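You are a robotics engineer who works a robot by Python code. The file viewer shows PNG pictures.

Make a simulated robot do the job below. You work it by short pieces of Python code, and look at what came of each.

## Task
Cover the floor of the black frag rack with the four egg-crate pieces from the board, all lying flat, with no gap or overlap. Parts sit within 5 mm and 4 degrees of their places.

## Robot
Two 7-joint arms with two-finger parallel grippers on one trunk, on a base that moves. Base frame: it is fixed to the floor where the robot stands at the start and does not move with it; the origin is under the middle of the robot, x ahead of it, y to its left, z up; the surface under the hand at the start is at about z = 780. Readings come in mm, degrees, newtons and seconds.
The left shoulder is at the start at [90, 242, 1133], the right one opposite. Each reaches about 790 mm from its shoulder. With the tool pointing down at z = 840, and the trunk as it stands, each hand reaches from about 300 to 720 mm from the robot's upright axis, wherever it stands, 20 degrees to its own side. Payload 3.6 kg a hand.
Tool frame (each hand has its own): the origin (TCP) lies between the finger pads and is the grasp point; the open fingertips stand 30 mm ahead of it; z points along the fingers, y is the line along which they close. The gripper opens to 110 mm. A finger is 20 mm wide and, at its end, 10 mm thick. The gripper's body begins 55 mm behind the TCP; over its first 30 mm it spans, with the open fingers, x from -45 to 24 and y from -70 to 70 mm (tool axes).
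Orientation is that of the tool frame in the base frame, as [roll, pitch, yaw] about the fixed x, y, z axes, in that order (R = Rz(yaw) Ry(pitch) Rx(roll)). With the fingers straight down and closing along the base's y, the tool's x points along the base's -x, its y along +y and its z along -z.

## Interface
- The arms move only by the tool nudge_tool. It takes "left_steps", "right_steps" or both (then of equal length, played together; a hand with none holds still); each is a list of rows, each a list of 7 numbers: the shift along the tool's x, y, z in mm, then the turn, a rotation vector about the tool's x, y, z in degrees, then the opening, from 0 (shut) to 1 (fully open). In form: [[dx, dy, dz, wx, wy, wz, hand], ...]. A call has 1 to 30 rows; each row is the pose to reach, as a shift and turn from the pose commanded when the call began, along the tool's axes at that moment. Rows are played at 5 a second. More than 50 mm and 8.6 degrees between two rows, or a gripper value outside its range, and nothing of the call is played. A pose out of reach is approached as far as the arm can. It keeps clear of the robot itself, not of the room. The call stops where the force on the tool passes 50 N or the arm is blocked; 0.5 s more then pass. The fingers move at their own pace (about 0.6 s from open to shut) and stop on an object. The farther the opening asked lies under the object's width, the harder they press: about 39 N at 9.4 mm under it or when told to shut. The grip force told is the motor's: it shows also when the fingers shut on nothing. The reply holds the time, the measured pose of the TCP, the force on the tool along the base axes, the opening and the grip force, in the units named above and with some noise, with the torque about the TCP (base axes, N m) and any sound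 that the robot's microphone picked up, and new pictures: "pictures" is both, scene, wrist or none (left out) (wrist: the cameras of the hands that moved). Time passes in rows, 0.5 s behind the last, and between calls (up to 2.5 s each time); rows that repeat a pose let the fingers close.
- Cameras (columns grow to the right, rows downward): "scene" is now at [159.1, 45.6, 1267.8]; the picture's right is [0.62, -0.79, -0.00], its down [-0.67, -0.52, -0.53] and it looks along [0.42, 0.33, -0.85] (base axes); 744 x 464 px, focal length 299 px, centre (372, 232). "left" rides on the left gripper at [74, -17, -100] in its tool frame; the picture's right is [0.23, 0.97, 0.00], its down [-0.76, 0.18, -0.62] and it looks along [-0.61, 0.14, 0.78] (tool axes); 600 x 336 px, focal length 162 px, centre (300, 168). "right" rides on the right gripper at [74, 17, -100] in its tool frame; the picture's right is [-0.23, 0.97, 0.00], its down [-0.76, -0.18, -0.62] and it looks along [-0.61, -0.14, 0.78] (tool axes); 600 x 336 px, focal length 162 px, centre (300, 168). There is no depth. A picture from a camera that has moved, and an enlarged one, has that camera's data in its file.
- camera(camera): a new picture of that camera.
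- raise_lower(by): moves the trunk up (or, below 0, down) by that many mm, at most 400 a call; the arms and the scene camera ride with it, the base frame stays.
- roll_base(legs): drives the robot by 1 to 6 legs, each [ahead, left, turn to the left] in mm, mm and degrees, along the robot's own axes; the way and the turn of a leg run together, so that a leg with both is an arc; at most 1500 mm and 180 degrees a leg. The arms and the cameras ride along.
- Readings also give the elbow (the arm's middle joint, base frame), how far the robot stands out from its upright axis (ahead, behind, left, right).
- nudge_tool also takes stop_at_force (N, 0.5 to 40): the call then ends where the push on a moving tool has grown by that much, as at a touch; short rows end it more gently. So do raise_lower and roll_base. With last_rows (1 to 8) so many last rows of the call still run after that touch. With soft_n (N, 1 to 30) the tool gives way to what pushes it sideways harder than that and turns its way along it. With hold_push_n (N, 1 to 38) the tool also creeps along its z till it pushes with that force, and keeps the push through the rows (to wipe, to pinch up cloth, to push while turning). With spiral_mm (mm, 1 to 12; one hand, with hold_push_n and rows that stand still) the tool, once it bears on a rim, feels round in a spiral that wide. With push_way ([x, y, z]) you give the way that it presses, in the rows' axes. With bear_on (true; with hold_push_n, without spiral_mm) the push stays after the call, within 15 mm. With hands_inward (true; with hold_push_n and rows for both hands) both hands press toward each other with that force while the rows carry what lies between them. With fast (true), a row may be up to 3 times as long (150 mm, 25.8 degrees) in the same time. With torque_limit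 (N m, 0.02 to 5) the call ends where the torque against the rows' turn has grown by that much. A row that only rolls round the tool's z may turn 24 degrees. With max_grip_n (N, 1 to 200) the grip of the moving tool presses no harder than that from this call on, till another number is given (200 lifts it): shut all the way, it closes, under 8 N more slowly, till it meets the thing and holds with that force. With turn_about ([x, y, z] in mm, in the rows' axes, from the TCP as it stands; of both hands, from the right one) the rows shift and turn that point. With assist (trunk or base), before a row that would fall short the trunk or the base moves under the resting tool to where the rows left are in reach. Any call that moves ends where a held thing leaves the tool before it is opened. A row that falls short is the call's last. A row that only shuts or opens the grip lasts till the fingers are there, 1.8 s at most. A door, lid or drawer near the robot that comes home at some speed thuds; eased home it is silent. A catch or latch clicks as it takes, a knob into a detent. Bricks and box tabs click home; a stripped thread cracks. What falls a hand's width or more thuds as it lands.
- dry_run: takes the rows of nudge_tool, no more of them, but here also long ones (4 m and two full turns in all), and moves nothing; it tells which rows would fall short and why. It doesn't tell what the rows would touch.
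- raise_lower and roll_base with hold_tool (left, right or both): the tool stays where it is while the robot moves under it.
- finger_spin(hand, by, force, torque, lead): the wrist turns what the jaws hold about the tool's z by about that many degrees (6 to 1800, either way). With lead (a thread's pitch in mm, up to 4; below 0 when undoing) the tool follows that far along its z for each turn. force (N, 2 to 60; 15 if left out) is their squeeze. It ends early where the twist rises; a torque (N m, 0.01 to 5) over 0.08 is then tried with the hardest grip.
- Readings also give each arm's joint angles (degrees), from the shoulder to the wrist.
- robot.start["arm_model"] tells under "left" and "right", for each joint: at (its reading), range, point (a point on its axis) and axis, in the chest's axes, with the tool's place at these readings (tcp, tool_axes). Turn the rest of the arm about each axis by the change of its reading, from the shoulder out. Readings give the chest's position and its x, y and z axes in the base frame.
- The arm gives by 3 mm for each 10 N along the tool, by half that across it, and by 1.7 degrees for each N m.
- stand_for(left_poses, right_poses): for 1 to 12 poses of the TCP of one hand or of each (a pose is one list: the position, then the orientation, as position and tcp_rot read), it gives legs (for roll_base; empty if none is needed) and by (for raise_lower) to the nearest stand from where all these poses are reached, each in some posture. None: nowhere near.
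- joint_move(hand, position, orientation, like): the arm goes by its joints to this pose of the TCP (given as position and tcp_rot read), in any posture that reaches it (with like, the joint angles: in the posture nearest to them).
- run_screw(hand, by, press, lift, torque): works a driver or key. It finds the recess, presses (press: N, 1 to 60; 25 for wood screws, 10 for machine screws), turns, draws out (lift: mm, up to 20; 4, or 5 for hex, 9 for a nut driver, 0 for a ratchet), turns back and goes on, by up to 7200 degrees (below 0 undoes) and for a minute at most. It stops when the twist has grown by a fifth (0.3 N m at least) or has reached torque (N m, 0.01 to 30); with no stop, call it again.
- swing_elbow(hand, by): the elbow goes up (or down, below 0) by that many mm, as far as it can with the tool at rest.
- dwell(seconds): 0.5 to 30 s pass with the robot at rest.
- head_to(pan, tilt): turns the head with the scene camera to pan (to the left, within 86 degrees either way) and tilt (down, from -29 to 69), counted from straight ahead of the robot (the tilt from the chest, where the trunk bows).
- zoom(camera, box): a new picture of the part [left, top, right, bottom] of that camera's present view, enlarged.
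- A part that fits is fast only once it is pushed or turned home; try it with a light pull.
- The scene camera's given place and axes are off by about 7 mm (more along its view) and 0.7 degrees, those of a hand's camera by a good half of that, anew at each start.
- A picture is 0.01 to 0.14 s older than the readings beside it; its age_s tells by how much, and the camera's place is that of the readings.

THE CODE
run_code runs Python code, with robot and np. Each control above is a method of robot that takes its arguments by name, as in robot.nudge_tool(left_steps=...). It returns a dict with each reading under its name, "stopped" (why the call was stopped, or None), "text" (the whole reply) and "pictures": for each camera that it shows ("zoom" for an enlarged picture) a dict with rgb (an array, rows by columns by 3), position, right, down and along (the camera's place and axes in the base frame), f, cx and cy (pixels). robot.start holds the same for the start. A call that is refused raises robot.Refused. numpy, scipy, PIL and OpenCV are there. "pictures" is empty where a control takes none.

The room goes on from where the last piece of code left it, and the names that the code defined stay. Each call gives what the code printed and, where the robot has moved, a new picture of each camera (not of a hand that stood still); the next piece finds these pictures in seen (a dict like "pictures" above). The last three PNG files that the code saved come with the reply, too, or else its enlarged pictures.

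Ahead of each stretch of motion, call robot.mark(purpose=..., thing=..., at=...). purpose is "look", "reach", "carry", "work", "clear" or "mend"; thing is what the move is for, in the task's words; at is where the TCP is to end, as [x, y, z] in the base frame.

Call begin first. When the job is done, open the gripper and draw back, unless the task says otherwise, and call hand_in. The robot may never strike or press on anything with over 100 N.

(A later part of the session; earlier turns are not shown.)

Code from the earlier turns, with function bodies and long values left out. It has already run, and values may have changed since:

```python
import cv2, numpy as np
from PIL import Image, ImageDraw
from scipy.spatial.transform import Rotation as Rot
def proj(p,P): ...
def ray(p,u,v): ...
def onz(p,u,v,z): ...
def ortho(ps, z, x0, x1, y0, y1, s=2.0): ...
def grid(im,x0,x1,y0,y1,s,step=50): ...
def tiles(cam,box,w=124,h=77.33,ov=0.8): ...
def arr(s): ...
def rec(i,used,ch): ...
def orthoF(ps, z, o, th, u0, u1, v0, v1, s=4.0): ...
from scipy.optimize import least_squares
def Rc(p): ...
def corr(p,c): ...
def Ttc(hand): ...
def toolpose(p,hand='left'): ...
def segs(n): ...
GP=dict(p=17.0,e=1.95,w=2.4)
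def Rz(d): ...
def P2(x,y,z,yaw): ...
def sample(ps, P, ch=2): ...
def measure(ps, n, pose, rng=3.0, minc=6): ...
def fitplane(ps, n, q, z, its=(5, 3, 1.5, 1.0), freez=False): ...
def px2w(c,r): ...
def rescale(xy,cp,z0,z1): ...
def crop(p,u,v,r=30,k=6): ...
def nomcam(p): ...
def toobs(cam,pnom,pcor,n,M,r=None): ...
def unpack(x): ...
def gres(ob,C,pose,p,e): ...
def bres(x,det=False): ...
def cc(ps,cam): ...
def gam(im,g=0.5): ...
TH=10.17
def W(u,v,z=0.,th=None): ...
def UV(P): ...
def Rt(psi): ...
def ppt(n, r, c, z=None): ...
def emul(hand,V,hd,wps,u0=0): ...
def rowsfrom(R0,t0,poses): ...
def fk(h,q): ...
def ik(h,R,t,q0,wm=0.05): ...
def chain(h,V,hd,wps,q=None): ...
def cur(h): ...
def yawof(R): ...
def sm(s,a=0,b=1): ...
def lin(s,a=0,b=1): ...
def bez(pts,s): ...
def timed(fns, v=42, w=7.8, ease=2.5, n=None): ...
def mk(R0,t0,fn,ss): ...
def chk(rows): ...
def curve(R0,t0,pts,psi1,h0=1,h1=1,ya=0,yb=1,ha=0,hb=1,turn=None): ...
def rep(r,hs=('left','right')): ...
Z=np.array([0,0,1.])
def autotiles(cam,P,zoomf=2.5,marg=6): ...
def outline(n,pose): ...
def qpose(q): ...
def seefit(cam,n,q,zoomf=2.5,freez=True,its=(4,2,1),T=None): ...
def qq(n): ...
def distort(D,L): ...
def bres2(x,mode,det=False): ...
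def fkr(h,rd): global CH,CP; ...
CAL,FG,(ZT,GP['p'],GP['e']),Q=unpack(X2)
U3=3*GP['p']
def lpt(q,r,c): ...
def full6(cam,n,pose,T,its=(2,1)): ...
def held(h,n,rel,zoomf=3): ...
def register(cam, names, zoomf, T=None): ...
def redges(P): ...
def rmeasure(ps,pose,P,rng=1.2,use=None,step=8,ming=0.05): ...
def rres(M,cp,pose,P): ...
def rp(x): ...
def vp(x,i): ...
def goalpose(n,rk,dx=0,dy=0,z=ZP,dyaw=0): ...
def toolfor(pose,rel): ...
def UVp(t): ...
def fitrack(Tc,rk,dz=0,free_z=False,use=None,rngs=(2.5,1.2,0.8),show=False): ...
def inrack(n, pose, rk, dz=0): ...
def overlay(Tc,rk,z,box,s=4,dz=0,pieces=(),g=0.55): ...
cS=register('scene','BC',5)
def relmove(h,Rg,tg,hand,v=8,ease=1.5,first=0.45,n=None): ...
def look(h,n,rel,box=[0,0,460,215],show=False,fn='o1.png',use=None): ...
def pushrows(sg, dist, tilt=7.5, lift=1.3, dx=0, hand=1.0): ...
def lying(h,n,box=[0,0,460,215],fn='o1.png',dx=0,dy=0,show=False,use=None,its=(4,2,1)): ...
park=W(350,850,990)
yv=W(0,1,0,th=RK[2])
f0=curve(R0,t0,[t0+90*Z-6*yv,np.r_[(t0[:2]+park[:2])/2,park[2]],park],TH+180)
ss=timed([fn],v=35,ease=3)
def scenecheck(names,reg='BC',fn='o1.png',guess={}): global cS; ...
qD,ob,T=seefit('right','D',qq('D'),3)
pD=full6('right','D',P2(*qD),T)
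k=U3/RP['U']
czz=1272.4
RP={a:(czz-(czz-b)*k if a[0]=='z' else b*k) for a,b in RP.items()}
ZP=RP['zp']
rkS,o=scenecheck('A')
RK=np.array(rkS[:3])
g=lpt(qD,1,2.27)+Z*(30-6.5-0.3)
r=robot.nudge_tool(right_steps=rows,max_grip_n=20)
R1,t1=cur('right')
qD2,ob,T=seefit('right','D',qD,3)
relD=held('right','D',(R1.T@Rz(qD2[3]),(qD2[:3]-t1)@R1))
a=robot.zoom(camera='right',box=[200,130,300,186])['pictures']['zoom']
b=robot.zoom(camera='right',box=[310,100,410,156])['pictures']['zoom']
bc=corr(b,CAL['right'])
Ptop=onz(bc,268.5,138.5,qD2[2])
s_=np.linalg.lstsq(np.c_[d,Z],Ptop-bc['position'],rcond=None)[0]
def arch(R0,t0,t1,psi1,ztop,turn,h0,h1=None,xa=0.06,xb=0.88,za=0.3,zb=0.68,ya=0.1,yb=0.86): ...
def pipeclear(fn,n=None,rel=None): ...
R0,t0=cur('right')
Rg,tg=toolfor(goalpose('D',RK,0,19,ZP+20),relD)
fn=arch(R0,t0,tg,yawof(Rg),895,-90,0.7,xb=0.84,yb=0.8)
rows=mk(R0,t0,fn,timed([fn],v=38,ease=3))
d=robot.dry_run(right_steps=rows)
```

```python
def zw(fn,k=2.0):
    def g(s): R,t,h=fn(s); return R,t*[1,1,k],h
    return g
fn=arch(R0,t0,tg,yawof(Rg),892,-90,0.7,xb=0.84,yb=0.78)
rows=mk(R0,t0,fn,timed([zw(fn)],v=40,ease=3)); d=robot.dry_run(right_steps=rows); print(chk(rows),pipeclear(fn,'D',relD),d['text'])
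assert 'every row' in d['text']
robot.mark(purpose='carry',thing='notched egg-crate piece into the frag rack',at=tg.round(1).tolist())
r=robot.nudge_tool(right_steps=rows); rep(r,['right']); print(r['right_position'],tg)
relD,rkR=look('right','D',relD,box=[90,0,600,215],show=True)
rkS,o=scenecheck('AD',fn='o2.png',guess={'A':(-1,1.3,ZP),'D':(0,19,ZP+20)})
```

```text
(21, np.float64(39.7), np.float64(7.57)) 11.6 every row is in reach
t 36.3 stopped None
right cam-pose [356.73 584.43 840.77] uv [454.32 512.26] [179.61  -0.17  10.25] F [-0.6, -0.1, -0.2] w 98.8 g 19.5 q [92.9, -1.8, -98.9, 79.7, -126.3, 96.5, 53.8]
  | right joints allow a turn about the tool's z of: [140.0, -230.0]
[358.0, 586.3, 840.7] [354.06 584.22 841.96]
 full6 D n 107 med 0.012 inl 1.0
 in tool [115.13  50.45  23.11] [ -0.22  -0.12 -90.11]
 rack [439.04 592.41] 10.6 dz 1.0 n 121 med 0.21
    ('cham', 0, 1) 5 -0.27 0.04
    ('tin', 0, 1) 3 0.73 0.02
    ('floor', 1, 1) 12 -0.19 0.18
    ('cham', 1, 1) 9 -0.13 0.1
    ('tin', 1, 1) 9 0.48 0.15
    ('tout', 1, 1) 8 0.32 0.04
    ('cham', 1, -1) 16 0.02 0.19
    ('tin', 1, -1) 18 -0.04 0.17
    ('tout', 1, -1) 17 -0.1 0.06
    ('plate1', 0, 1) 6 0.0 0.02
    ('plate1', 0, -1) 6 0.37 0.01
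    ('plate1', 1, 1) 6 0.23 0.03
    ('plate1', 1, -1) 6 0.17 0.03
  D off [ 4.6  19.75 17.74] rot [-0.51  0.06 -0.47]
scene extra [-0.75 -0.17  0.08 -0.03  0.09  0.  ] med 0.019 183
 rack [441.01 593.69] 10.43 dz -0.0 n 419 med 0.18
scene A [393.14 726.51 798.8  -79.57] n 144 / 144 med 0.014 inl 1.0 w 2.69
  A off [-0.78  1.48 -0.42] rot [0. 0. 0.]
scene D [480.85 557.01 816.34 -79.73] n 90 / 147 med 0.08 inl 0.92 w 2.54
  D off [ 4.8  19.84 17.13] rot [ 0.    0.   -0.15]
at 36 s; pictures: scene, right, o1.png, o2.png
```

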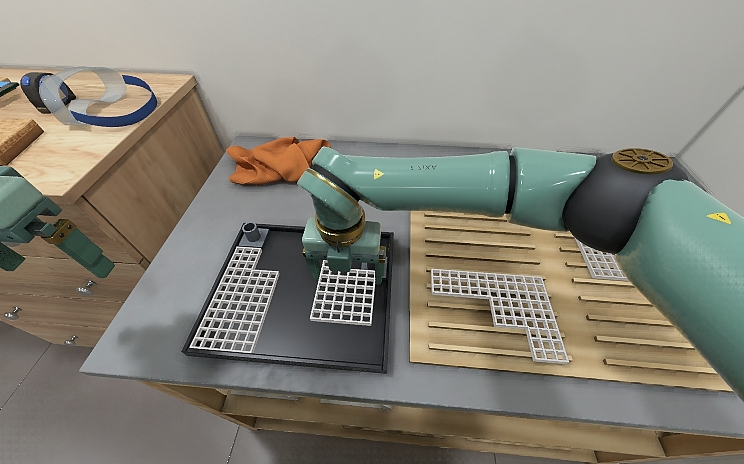

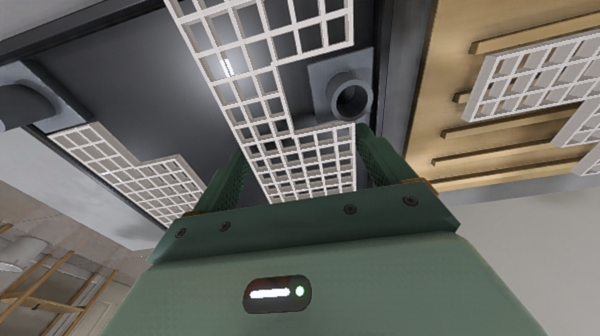

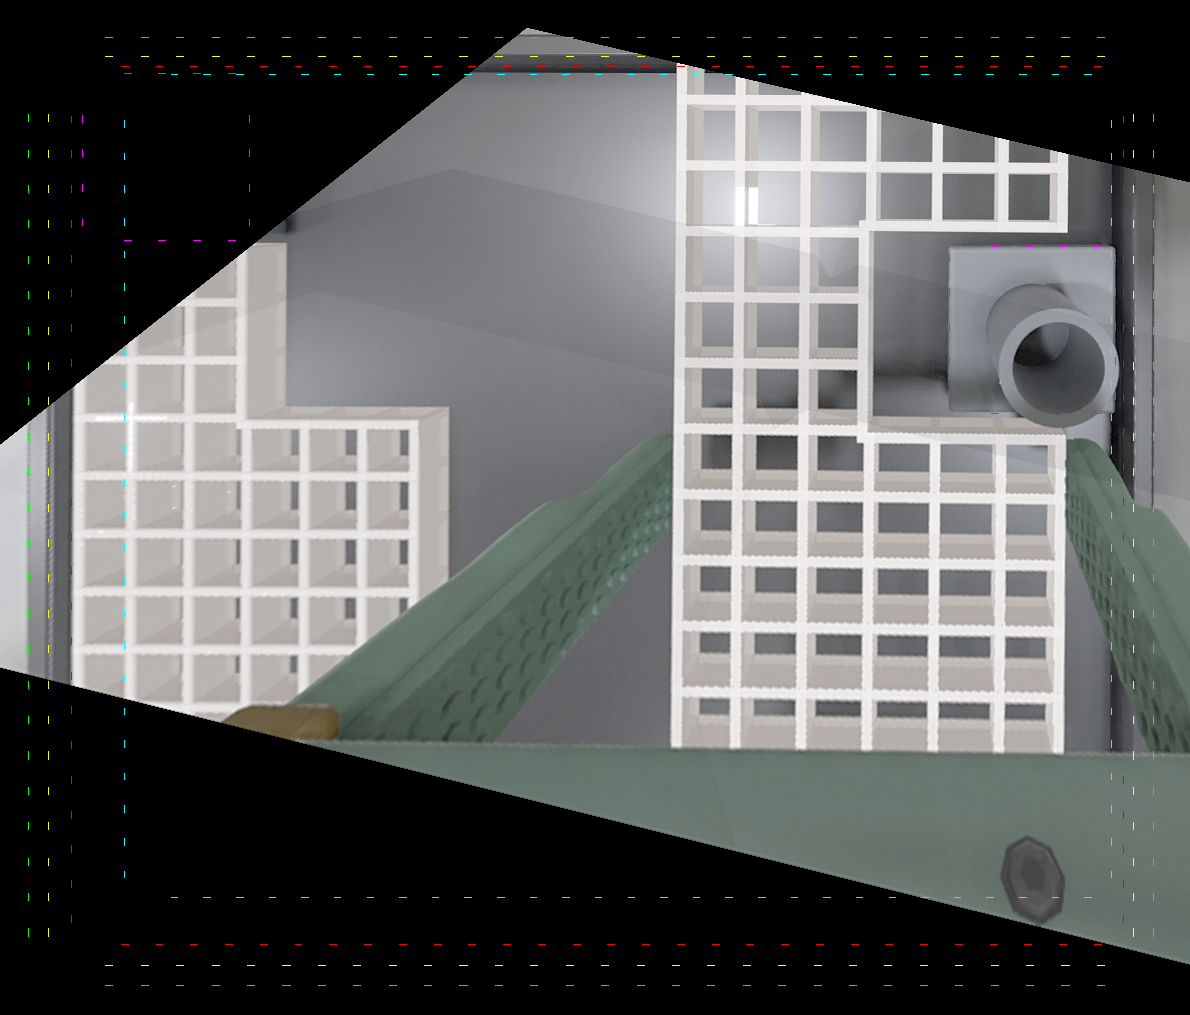

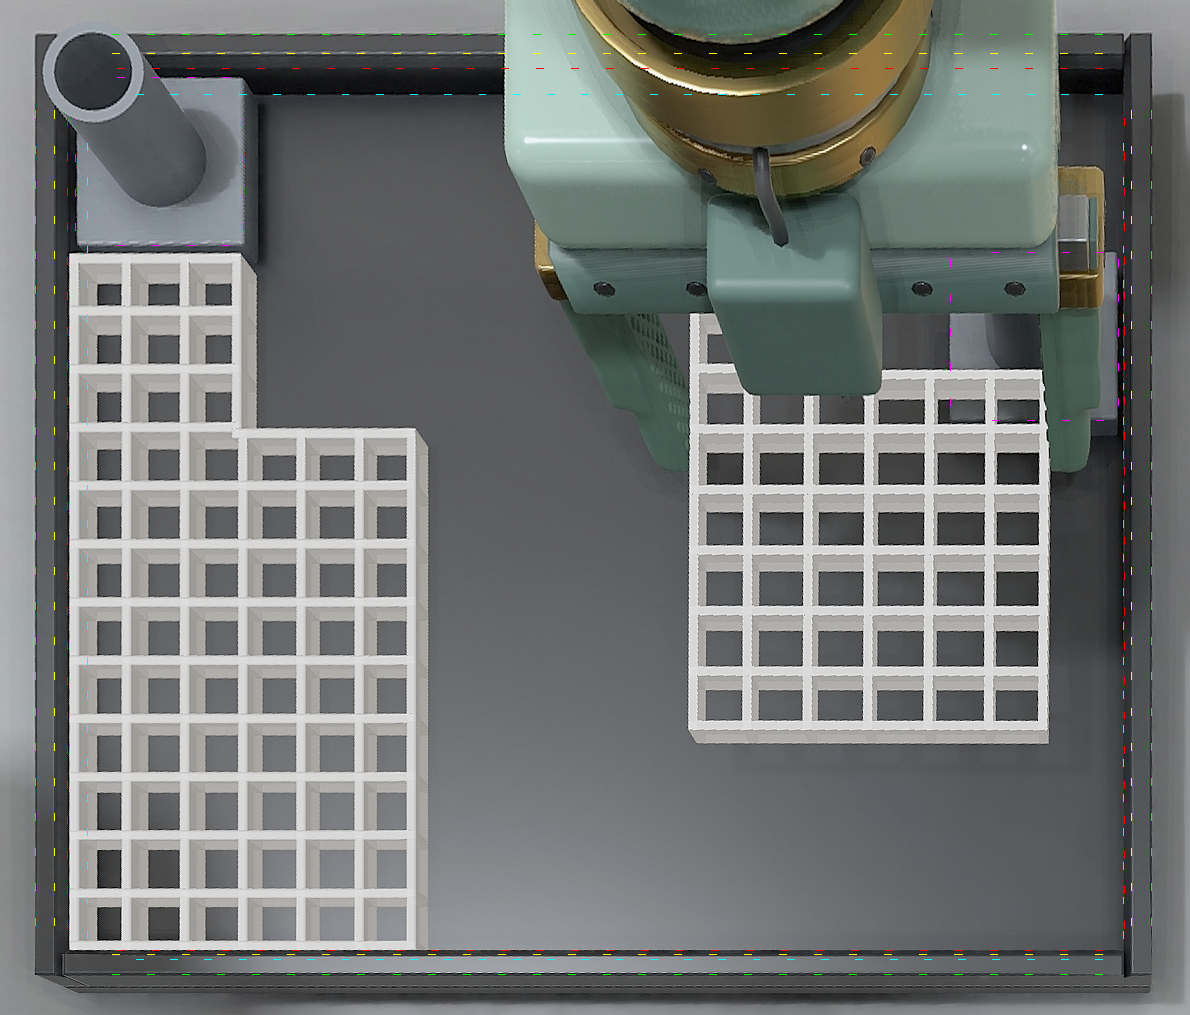

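```python
KN={'A':np.array([393.02,726.49,799.15,-79.56]),'B':qq('B'),'C':qq('C')}
RP['zp']=ZP=799.15
def truetool(pc,h):
    Rtc,ttc=Ttc(h); Rm=Rtc@Rot.from_rotvec(CAL[h][3:],degrees=True).as_matrix(); tm=ttc+Rtc@CAL[h][:3]
    R=Rc(pc)@Rm.T; return R,pc['position']-R@tm
def locate(h,names,T,rack=True,show=False,c=None,wr=0.6):
    c=np.array(CAL[h]) if c is None else c; rp_=P2(RK[0],RK[1],0,RK[2])
    for rng in (4,2.5,1.2,0.8):
        Tc=[corr(p,c) for p in T]; obs=[]
        for n in names:
            M=measure(Tc,n,P2(*KN[n]),rng); M=M[abs(M[:,7]-2.6)<0.55]
            if len(M): obs.append(toobs(h,T[0],Tc[0],n,M))
        Mr=rmeasure(Tc,rp_,RP,min(rng,2.5)) if rack else np.zeros((0,5)); Dr=(Mr[:,1:4]-Tc[0]['position'])@Rc(Tc[0])
        def parts(x):
            q=corr(T[0],x); M2=Mr.copy(); M2[:,1:4]=q['position']+Dr@Rc(q).T
            return [gres(o,{h:x},P2(*KN[o[2]]),GP['p'],GP['e']) for o in obs]+[rres(M2,q['position'],rp_,RP)*wr if rack else np.zeros(0)]
        s=least_squares(lambda x:np.concatenate(parts(x)+[0.08*(x-CAL[h])/[1,1,1,.15,.15,.15]]),c,loss='cauchy',f_scale=0.15 if rng<2 else 0.8); c=s.x
    pr=parts(c); print(' locate',h,'extra',(c-CAL[h]).round(2),[(o[2],len(p),float(np.median(abs(p)).round(2))) for o,p in zip(obs,pr)],'rack',len(pr[-1]),np.median(abs(pr[-1])/wr).round(2) if rack else '')
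    if show:
        for ei,e in enumerate(redges(RP)):
            k=Mr[:,0]==ei
            if k.sum()>1: print('   ',e[:3],k.sum(),np.median(pr[-1][k]/wr).round(2))
    return c
def where(h,n,rel,names,box=None,show=False,fn='o1.png'):
    box=box or ([0,0,600,215])
    T=tiles(h,box,w=200,h=112); c=locate(h,names,T,show=show); Tc=[corr(p,c) for p in T]; R,t=truetool(Tc[0],h)
    if n:
        rel=held(h,n,rel); inrack(n,(R@rel[0],R@rel[1]+t),RK)
    overlay(Tc,RK,ZP,(-145,145,-170,170),3.5,g=0.7).save(fn); print(' tool',t.round(2),Rot.from_matrix(R).as_euler('xyz',degrees=True).round(2)); return rel,R,t
relD,Rn,tn=where('right','D',relD,'AC',show=True)
relD,Rn2,tn2=where('right','D',relD,'A',show=False)
```

```text
locate right extra [-1.46 -1.5  -0.03  0.1  -0.01 -0.02] [('A', 73, 0.03), ('C', 40, 0.02)] rack 188 0.27
    ('cham', 0, 1) 15 -0.62
    ('tin', 0, 1) 13 0.31
    ('tout', 0, 1) 9 0.35
    ('floor', 1, 1) 15 -0.73
    ('cham', 1, 1) 17 -0.64
    ('tin', 1, 1) 17 0.06
    ('tout', 1, 1) 17 -0.22
    ('cham', 1, -1) 13 -0.13
    ('tin', 1, -1) 17 -0.22
    ('tout', 1, -1) 17 -0.23
    ('plate0', 0, 1) 2 -0.03
    ('plate0', 0, -1) 6 0.17
    ('plate0', 1, 1) 2 0.12
    ('plate0', 1, -1) 6 0.27
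    ('plate1', 0, 1) 6 -0.01
    ('plate1', 0, -1) 5 0.33
    ('plate1', 1, 1) 6 0.14
    ('plate1', 1, -1) 5 0.08
 full6 D n 107 med 0.011 inl 1.0
 in tool [115.13  50.45  23.12] [ -0.22  -0.12 -90.11]
  D off [ 4.44 19.57 17.77] rot [-0.51 -0.05 -0.29]
 tool [358.19 585.84 839.71] [179.6   -0.27  10.26]
 locate right extra [-0.87 -1.77  0.43  0.08 -0.17 -0.08] [('A', 74, 0.04)] rack 193 0.25
 full6 D n 107 med 0.012 inl 1.0
 in tool [115.13  50.45  23.12] [ -0.22  -0.12 -90.11]
  D off [ 4.28 19.43 17.29] rot [-0.35 -0.07 -0.34]
 tool [358.06 585.61 839.21] [179.77  -0.29  10.21]
at 36 s; pictures: o1.png
```

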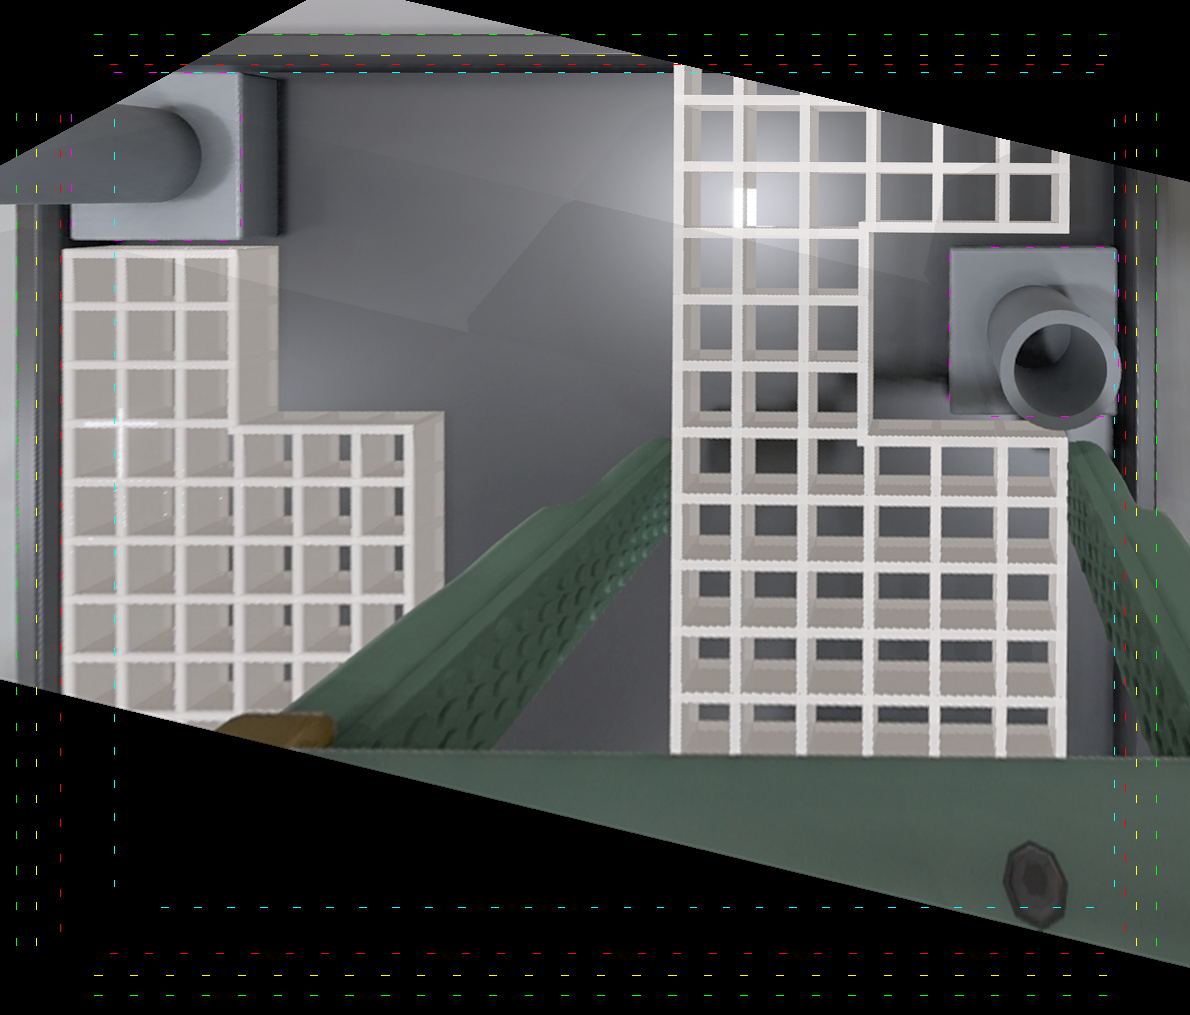

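```python
def relmove2(R0,t0,Rg,tg,hand,v=5,ease=1.5,first=0.45,n=None):
    w=Rot.from_matrix(R0.T@Rg).as_rotvec(); d=tg-t0
    def fn(s):
        k=sm(s,0,first); return R0@Rot.from_rotvec(w*k).as_matrix(),t0+np.r_[d[:2]*k,d[2]*s],hand
    return mk(R0,t0,fn,timed([fn],v=v,ease=ease,n=n))
Rg,tg=toolfor(goalpose('D',RK,0.2,19.2,ZP+11),relD)
rows=relmove2(Rn,tn,Rg,tg,0.7,first=0.7,n=3); print(np.array(rows))
robot.mark(purpose='carry',thing='notched egg-crate piece onto the rack floor',at=(tg-11*Z).round(1).tolist())
r=robot.nudge_tool(right_steps=rows,stop_at_force=5); rep(r,['right']); print(r['right_position'],tg)
relD,Rn,tn=where('right','D',relD,'AC')
```

```text
[[-0.9   0.13  1.41  0.11 -0.01 -0.06  0.7 ]
 [-4.22  0.61  5.06  0.52 -0.05 -0.29  0.7 ]
 [-4.23  0.6   6.78  0.52 -0.05 -0.29  0.7 ]]
t 37.3 stopped None
right cam-pose [353.35 582.76 834.45] uv [450.69 511.21] [-179.61   -0.05   10.84] F [0.2, -0.1, -0.3] w 98.8 g 19.0 q [92.0, -1.0, -98.9, 81.0, -126.7, 95.3, 54.5]
  | right joints allow a turn about the tool's z of: [130.0, -230.0]
[353.7, 584.2, 834.2] [354.18 584.45 832.92]
 locate right extra [-0.96 -0.96  0.28  0.12 -0.07  0.04] [('A', 76, 0.03), ('C', 29, 0.02)] rack 174 0.24
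 full6 D n 107 med 0.012 inl 1.0
 in tool [115.13  50.45  23.09] [ -0.22  -0.12 -90.11]
  D off [ 0.05 18.76 11.58] rot [0.27 0.05 0.21]
 tool [354.17 583.84 833.49] [-179.61   -0.17   10.76]
at 37 s; pictures: scene, right, o1.png
```

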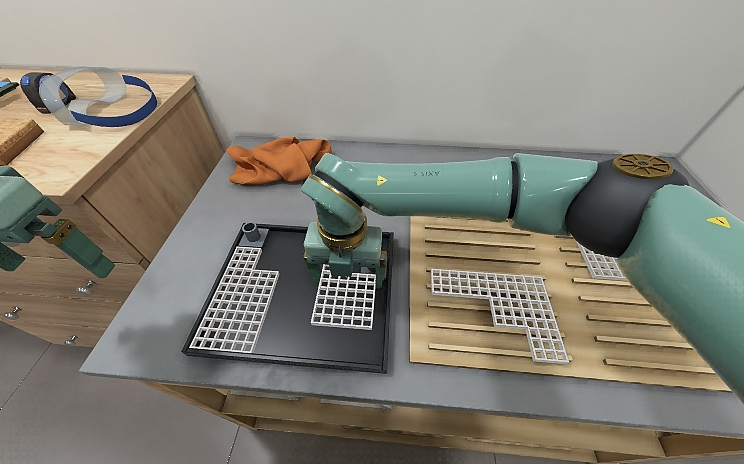

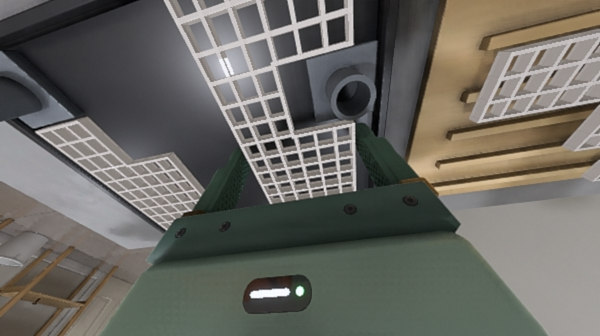

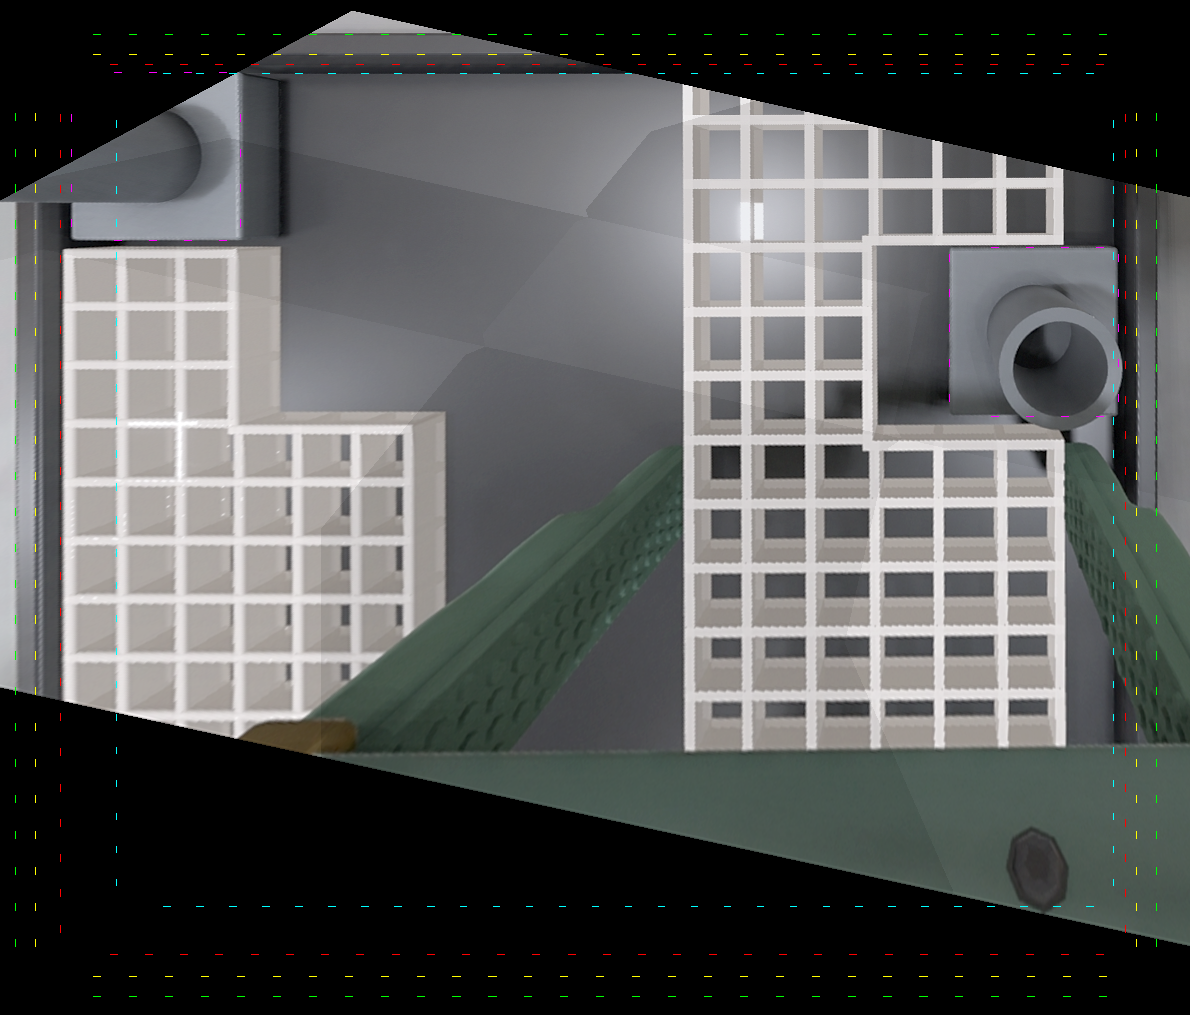

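```python
Rg,tg=toolfor(goalpose('D',RK,0.3,19.0,ZP-0.4),relD)
Rg=Rn@Rot.from_rotvec(0.4*Rot.from_matrix(Rn.T@Rg).as_rotvec()).as_matrix()
rows=relmove2(Rn,tn,Rg,tg,0.7,v=4,first=0.3); print(np.array(rows))
robot.mark(purpose='carry',thing='notched egg-crate piece onto the rack floor',at=tg.round(1).tolist())
r=robot.nudge_tool(right_steps=rows,stop_at_force=5); rep(r,['right']); print(r['right_position'],tg)
relD,Rn,tn=where('right','D',relD,'AC')
```

```text
[[ 0.04 -0.08  1.09 -0.02  0.    0.02  0.7 ]
 [ 0.2  -0.36  4.34 -0.11  0.02  0.09  0.7 ]
 [ 0.2  -0.34  7.61 -0.11  0.02  0.09  0.7 ]
 [ 0.19 -0.32 10.89 -0.11  0.02  0.09  0.7 ]
 [ 0.18 -0.31 11.98 -0.11  0.02  0.09  0.7 ]]
t 38.5 stopped None
right cam-pose [353.3  585.03 824.18] uv [451.05 513.45] [-179.81    0.01   10.74] F [0.5, -1.5, 5.1] w 98.8 g 19.4 q [90.8, -1.7, -99.6, 79.4, -127.2, 94.5, 54.3]
  | right joints allow a turn about the tool's z of: [130.0, -230.0]
[354.5, 585.2, 822.3] [354.32 584.27 821.51]
 locate right extra [-0.28 -1.76  0.7   0.14  0.01  0.04] [('A', 69, 0.04), ('C', 21, 0.05)] rack 113 0.17
 full6 D n 107 med 0.012 inl 1.0
 in tool [115.12  50.45  22.98] [ -0.16  -0.12 -90.12]
  D off [ 0.61 19.97  0.41] rot [0.01 0.04 0.16]
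 tool [354.5  585.25 822.33] [-179.87   -0.12   10.72]
at 39 s; pictures: scene, right, o1.png
```

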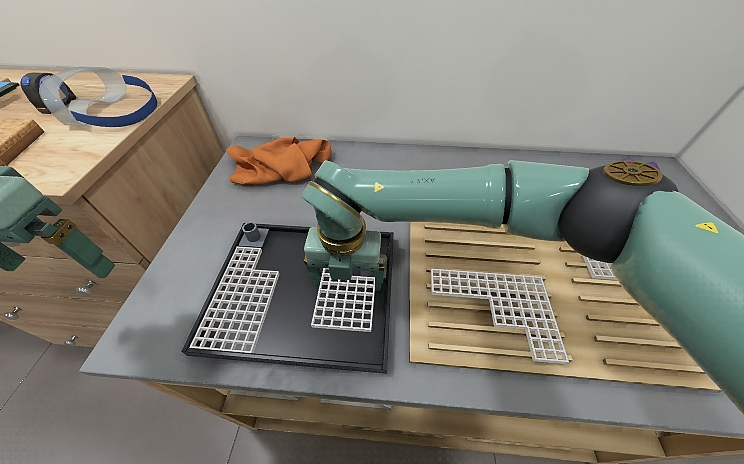

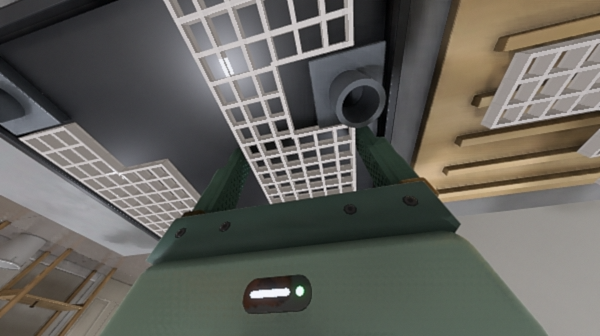

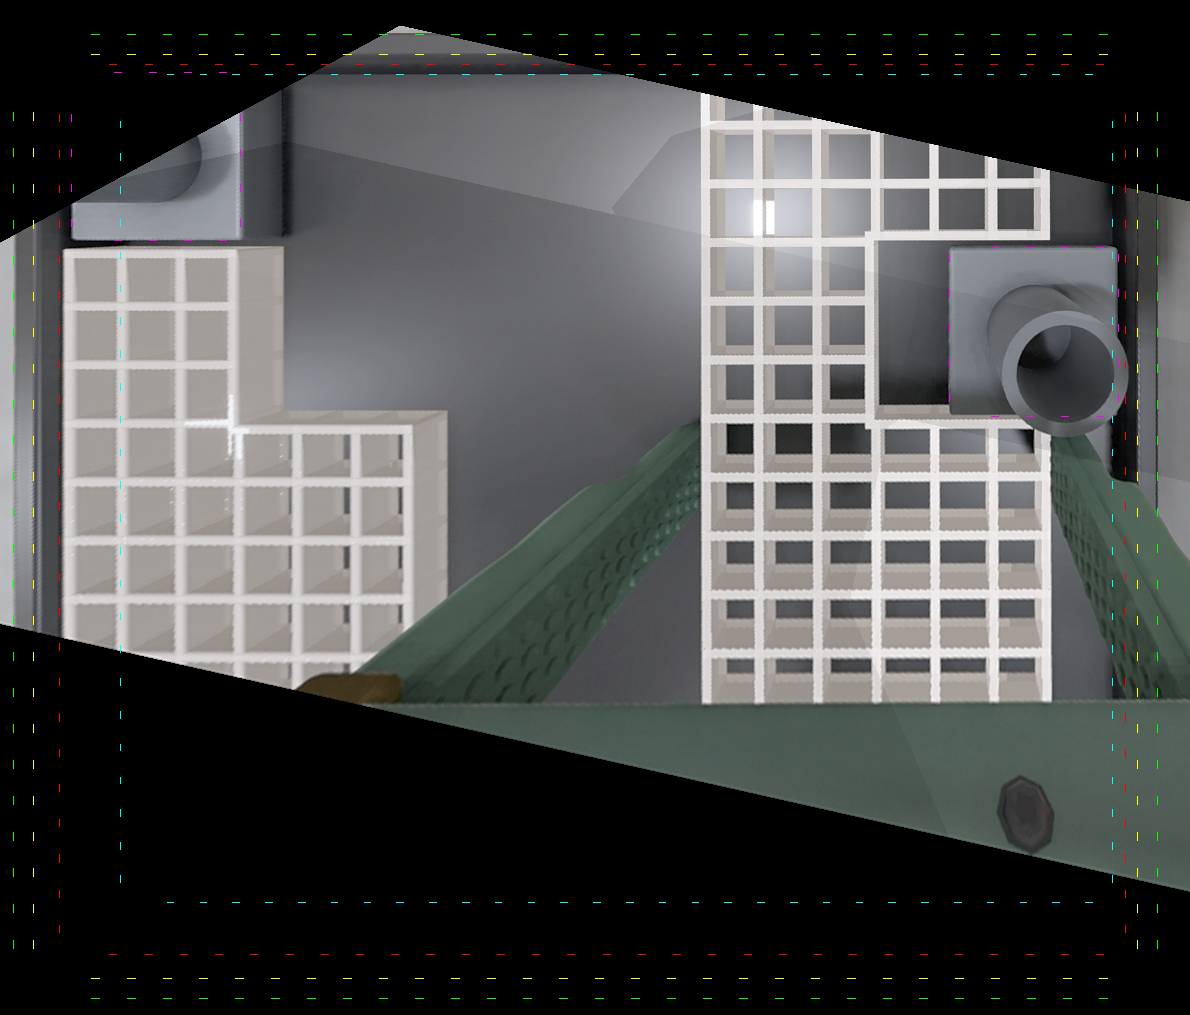

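```python
rows=np.array(pushrows(1,26.7,dx=5)); rows[:,2]-=1.5; rows=rows.round(3).tolist(); print(robot.dry_run(right_steps=rows)['text'])
robot.mark(purpose='work',thing='slide the notched egg-crate piece to the right rim of the frag rack',at=(tn+Rn@np.array(rows[-1][:3])).round(1).tolist())
r=robot.nudge_tool(right_steps=rows,stop_at_force=8); rep(r,['right'])
def lying2(h,n,known,guess=(0,0),fn='o1.png'):
    T=tiles(h,[0,0,600,215],w=200,h=112); c=locate(h,known,T); Tc=[corr(p,c) for p in T]; R,t=truetool(Tc[0],h)
    G=goalpose(n,RK,*guess,ZP); q,M,rr=fitplane(Tc,n,[G[1][0],G[1][1],yawof(G[0])],ZP,its=(4,2),freez=True); p=full6(h,n,P2(*q),T) if False else None
    sv=CAL[h]; CAL[h]=c
    try: p=full6(h,n,P2(*q),T)
    finally: CAL[h]=sv
    inrack(n,p,RK); overlay(Tc,RK,ZP,(-145,145,-170,170),3.5,g=0.7).save(fn); return p,R,t
pD,Rn,tn=lying2('right','D','AC',(0.5,-1))
```

```text
every row is in reach
t 41.4 stopped None
right cam-pose [361.65 562.66 831.73] uv [455.32 489.96] [173.05  -0.33  10.78] F [0.0, 1.1, 0.3] w 110.0 g 0.1 q [94.7, -2.5, -103.2, 79.0, -126.2, 99.9, 52.2]
  | right joints allow a turn about the tool's z of: [140.0, -230.0]
 locate right extra [-1.66 -1.02 -0.21  0.29  0.02  0.01] [('A', 41, 0.04), ('C', 104, 0.03)] rack 114 0.19
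 full6 D n 117 med 0.014 inl 0.99
  D off [ 0.95 -1.2   0.67] rot [ 0.26 -0.03 -0.01]
at 41 s; pictures: scene, right, o1.png
```

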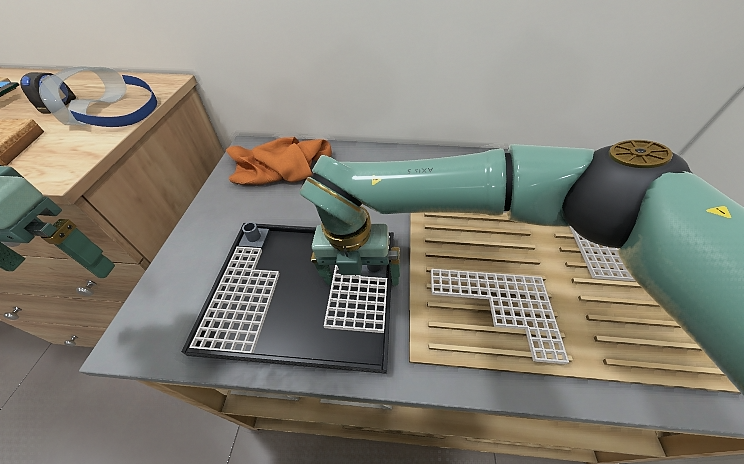

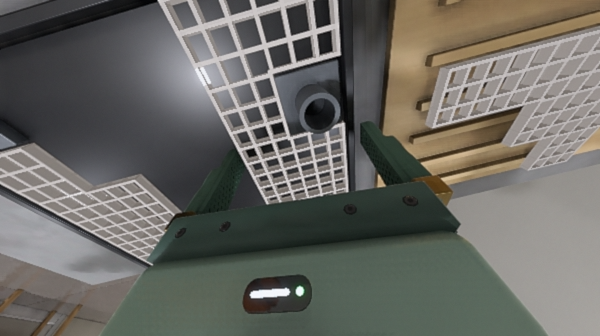

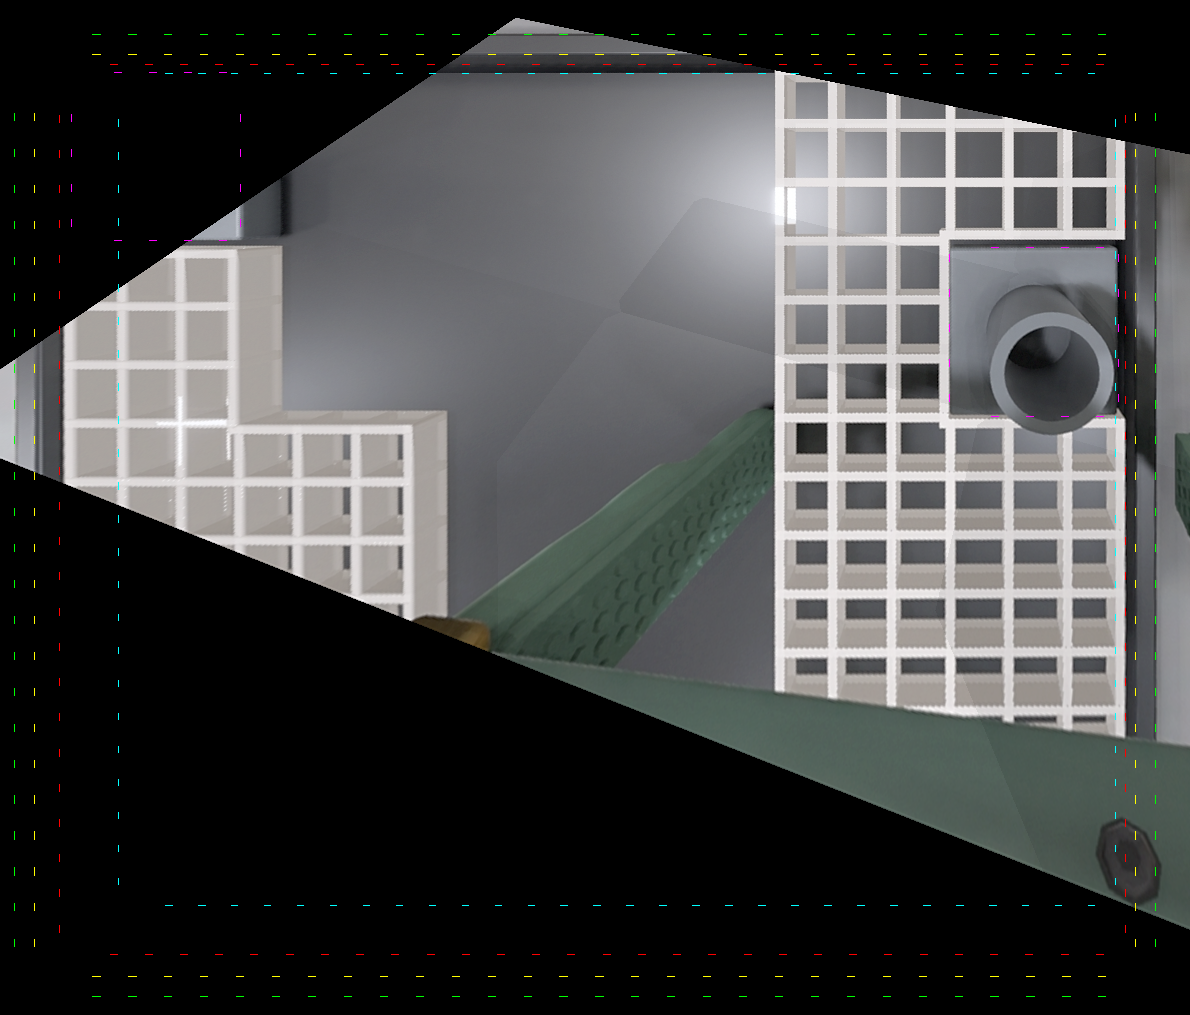

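```python
def rd(r,h): return Rot.from_euler('xyz',r[h+'_tcp_rot'],degrees=True).as_matrix(),np.array(r[h+'_position'])
KN['D']=np.r_[pD[1][:2],ZP,yawof(pD[0])]
R0,t0=Rn,tn; gB=ppt('B',0.65,0.5,868); yv=W(0,1,0,th=RK[2])
f0=arch(R0,t0+2*yv,gB,Q['B'][2]+180,905,-180,1.0,0.66,xa=0.1,xb=0.92,za=0.25,zb=0.7,ya=0.1,yb=0.97)
def fn(s): R,t,h=f0(s); return R,t-2*yv*(1-lin(s,0,0.02)),h
rows=mk(R0,t0,fn,timed([zw(fn,1.5)],v=40,w=8.2,ease=2.2)); d=robot.dry_run(right_steps=rows); print(chk(rows),pipeclear(fn),d['text']); print(np.array(rows)[:6].round(1))
assert 'every row' in d['text'] and len(rows)<=30
robot.mark(purpose='reach',thing='third egg-crate piece (far right on the board)',at=gB.round(1).tolist())
r=robot.nudge_tool(right_steps=rows); rep(r,['right']); print(r['right_position'],gB)
qB,ob,T=seefit('right','B',qq('B'),3); R0,t0=cur('right'); print((lpt(qB,.65,.5)-t0)@R0,qB[3]-180-yawof(R0))
pB=full6('right','B',P2(*qB),T); print(Rot.from_matrix(np.diag([1,-1,-1])@R0.T@pB[0]).as_euler('xyz',degrees=True),(pB[1]+pB[0]@np.array([-.65*U3,-.5*U3,0])-t0)@R0)
rkS,o=scenecheck('AD',reg='C',fn='o2.png',guess={'A':(-1,1.3,ZP),'D':(1,-1.2,ZP)})
```

```text
(27, np.float64(28.2), np.float64(7.97)) 27.8 every row is in reach
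[[  0.1  -0.3  -5.9  -0.   -0.   -0.    1. ]
 [  0.3   0.9 -23.5  -0.   -0.   -0.    1. ]
 [  0.5   4.1 -49.   -0.   -0.1   0.6   1. ]
 [  3.2  13.  -63.6  -0.1  -1.    8.5   1. ]
 [  8.3  28.3 -69.1   0.1  -2.   16.4   1. ]
 [ 14.8  47.1 -68.9   0.6  -2.9  24.3   1. ]]
t 47.3 stopped None
right cam-pose [601.24 145.87 869.19] uv [617.54  37.42] [-179.91   -0.26 -170.01] F [0.3, 0.5, 0.3] w 72.8 g 0.0 q [87.0, 42.2, -75.8, 54.4, -135.0, 106.4, 158.0]
  | right joints allow a turn about the tool's z of: [20.0, -330.0]
[601.1, 147.3, 867.4] [603.47 148.18 868.  ]
right B [630.74 178.13 806.34  10.1 ] n 131 / 144 med 0.048 inl 1.0 w 2.62
[-2.38  1.61 62.84] 0.10819278989191616
 full6 B n 131 med 0.03 inl 1.0
[   0.14   -0.49 -179.84] [-2.3   1.63 62.58]
scene extra [ 0.17 -0.59 -0.27 -0.06  0.01  0.04] med 0.009 153
 rack [441.21 593.95] 10.39 dz 0.0 n 459 med 0.22
scene A [392.91 726.49 799.51 -79.56] n 144 / 144 med 0.01 inl 1.0 w 2.69
  A off [-1.29  1.21  0.36] rot [0.   0.   0.05]
scene D [480.84 536.03 799.81 -79.55] n 146 / 147 med 0.017 inl 1.0 w 2.55
  D off [ 0.69 -1.36  0.66] rot [0.   0.   0.06]
at 47 s; pictures: scene, right, o2.png
```

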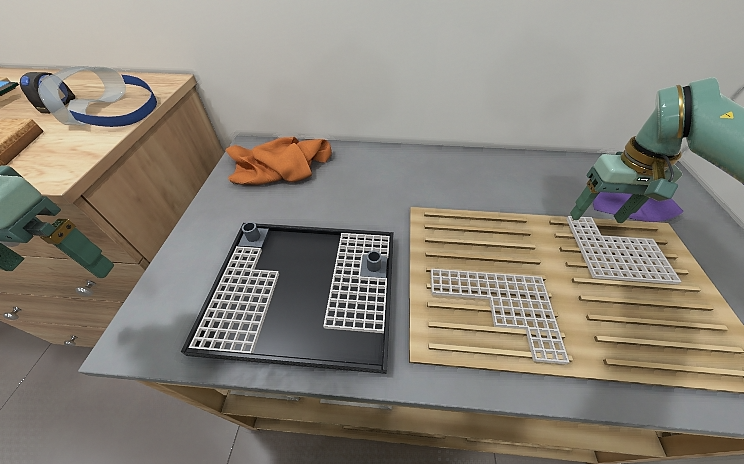

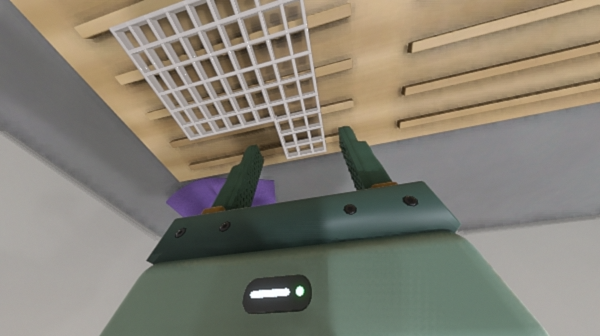

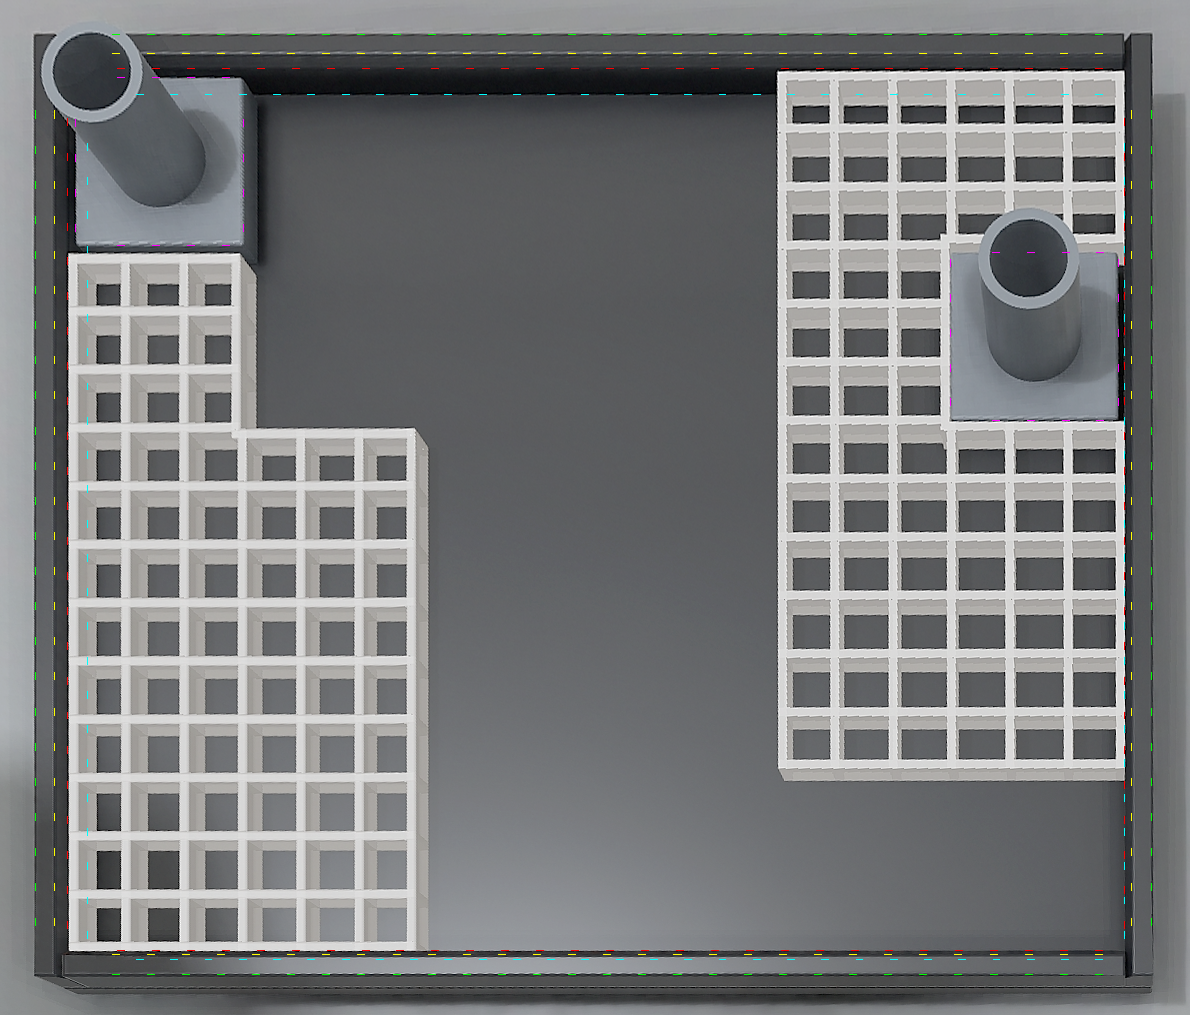

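```python
KN['A']=np.r_[o['A'][:2],799.5,o['A'][3]]; KN['D']=np.r_[o['D'][:2],799.5,o['D'][3]]
# keep the laid pieces and the rack in one frame
Tn=tiles('scene',[170,210,405,385]); ZP=799.5
for n in 'AD':
    q,M,rr=fitplane([corr(p,cS) for p in Tn],n,KN[n][[0,1,3]],ZP,its=(2,1)); KN[n]=q; print(n,q)
RK=np.array(rkS[:3]); RK[2]=10.44
for n in 'AD': inrack(n,P2(*KN[n]),RK)
Rg=pB[0]@Rt(180); g=pB[1]+pB[0]@np.array([-.65*U3,-.5*U3,26.0])
Rg=R0@Rot.from_rotvec(0.7*Rot.from_matrix(R0.T@Rg).as_rotvec()).as_matrix()
rows=relmove2(R0,t0,Rg,g,0.66,v=11,ease=2,first=0.6); print(np.array(rows))
robot.mark(purpose='reach',thing='third egg-crate piece (far right on the board)',at=g.round(1).tolist())
r=robot.nudge_tool(right_steps=rows); rep(r,['right']); print(r['right_position'],g)
def intool(h,n,q,rc):
    q2,ob,T=seefit(h,n,q,3); R0,t0=cur(h); p=full6(h,n,P2(*q2),T); rel=(R0.T@p[0],(p[1]-t0)@R0)
    print(' grip pt',(rel[1]+rel[0]@np.array([-rc[0]*U3,-rc[1]*U3,0])).round(2),Rot.from_matrix(np.diag([1,-1,-1])@rel[0]).as_euler('xyz',degrees=True).round(2)); return rel
relB=intool('right','B',qq('B'),(.65,.5))
```

```text
A [392.91 726.49 799.5  -79.56]
D [481.02 536.1  799.5  -79.55]
  A off [-1.19  1.25  0.  ] rot [ 0.  0. -0.]
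  D off [ 0.78 -1.34  0.  ] rot [0.   0.   0.01]
[[-0.07  0.05  2.29 -0.   -0.01 -0.    0.66]
 [-0.76  0.58  9.13 -0.04 -0.13 -0.04  0.66]
 [-1.85  1.42 18.21 -0.09 -0.32 -0.1   0.66]
 [-2.04  1.55 27.39 -0.1  -0.34 -0.11  0.66]
 [-2.07  1.56 34.28 -0.1  -0.34 -0.11  0.66]
 [-2.08  1.56 36.58 -0.1  -0.34 -0.11  0.66]]
t 48.8 stopped None
right cam-pose [603.24 147.99 832.47] uv [619.9   39.15] [-179.94    0.04 -170.02] F [-0.4, 0.3, -0.5] w 72.8 g 0.1 q [83.1, 40.2, -74.4, 51.1, -134.4, 101.2, 158.9]
  | right joints allow a turn about the tool's z of: [20.0, -330.0]
[602.4, 149.2, 832.0] [602.85 147.68 832.6 ]
right B [630.57 178.37 805.72  10.05] n 123 / 144 med 0.058 inl 1.0 w 2.72
 full6 B n 123 med 0.026 inl 1.0
 grip pt [ 0.52  0.1  26.53] [   0.12   -0.13 -179.86]
at 49 s; pictures: scene, right, 549_zoom.png, 550_zoom.png, 551_zoom.png
```

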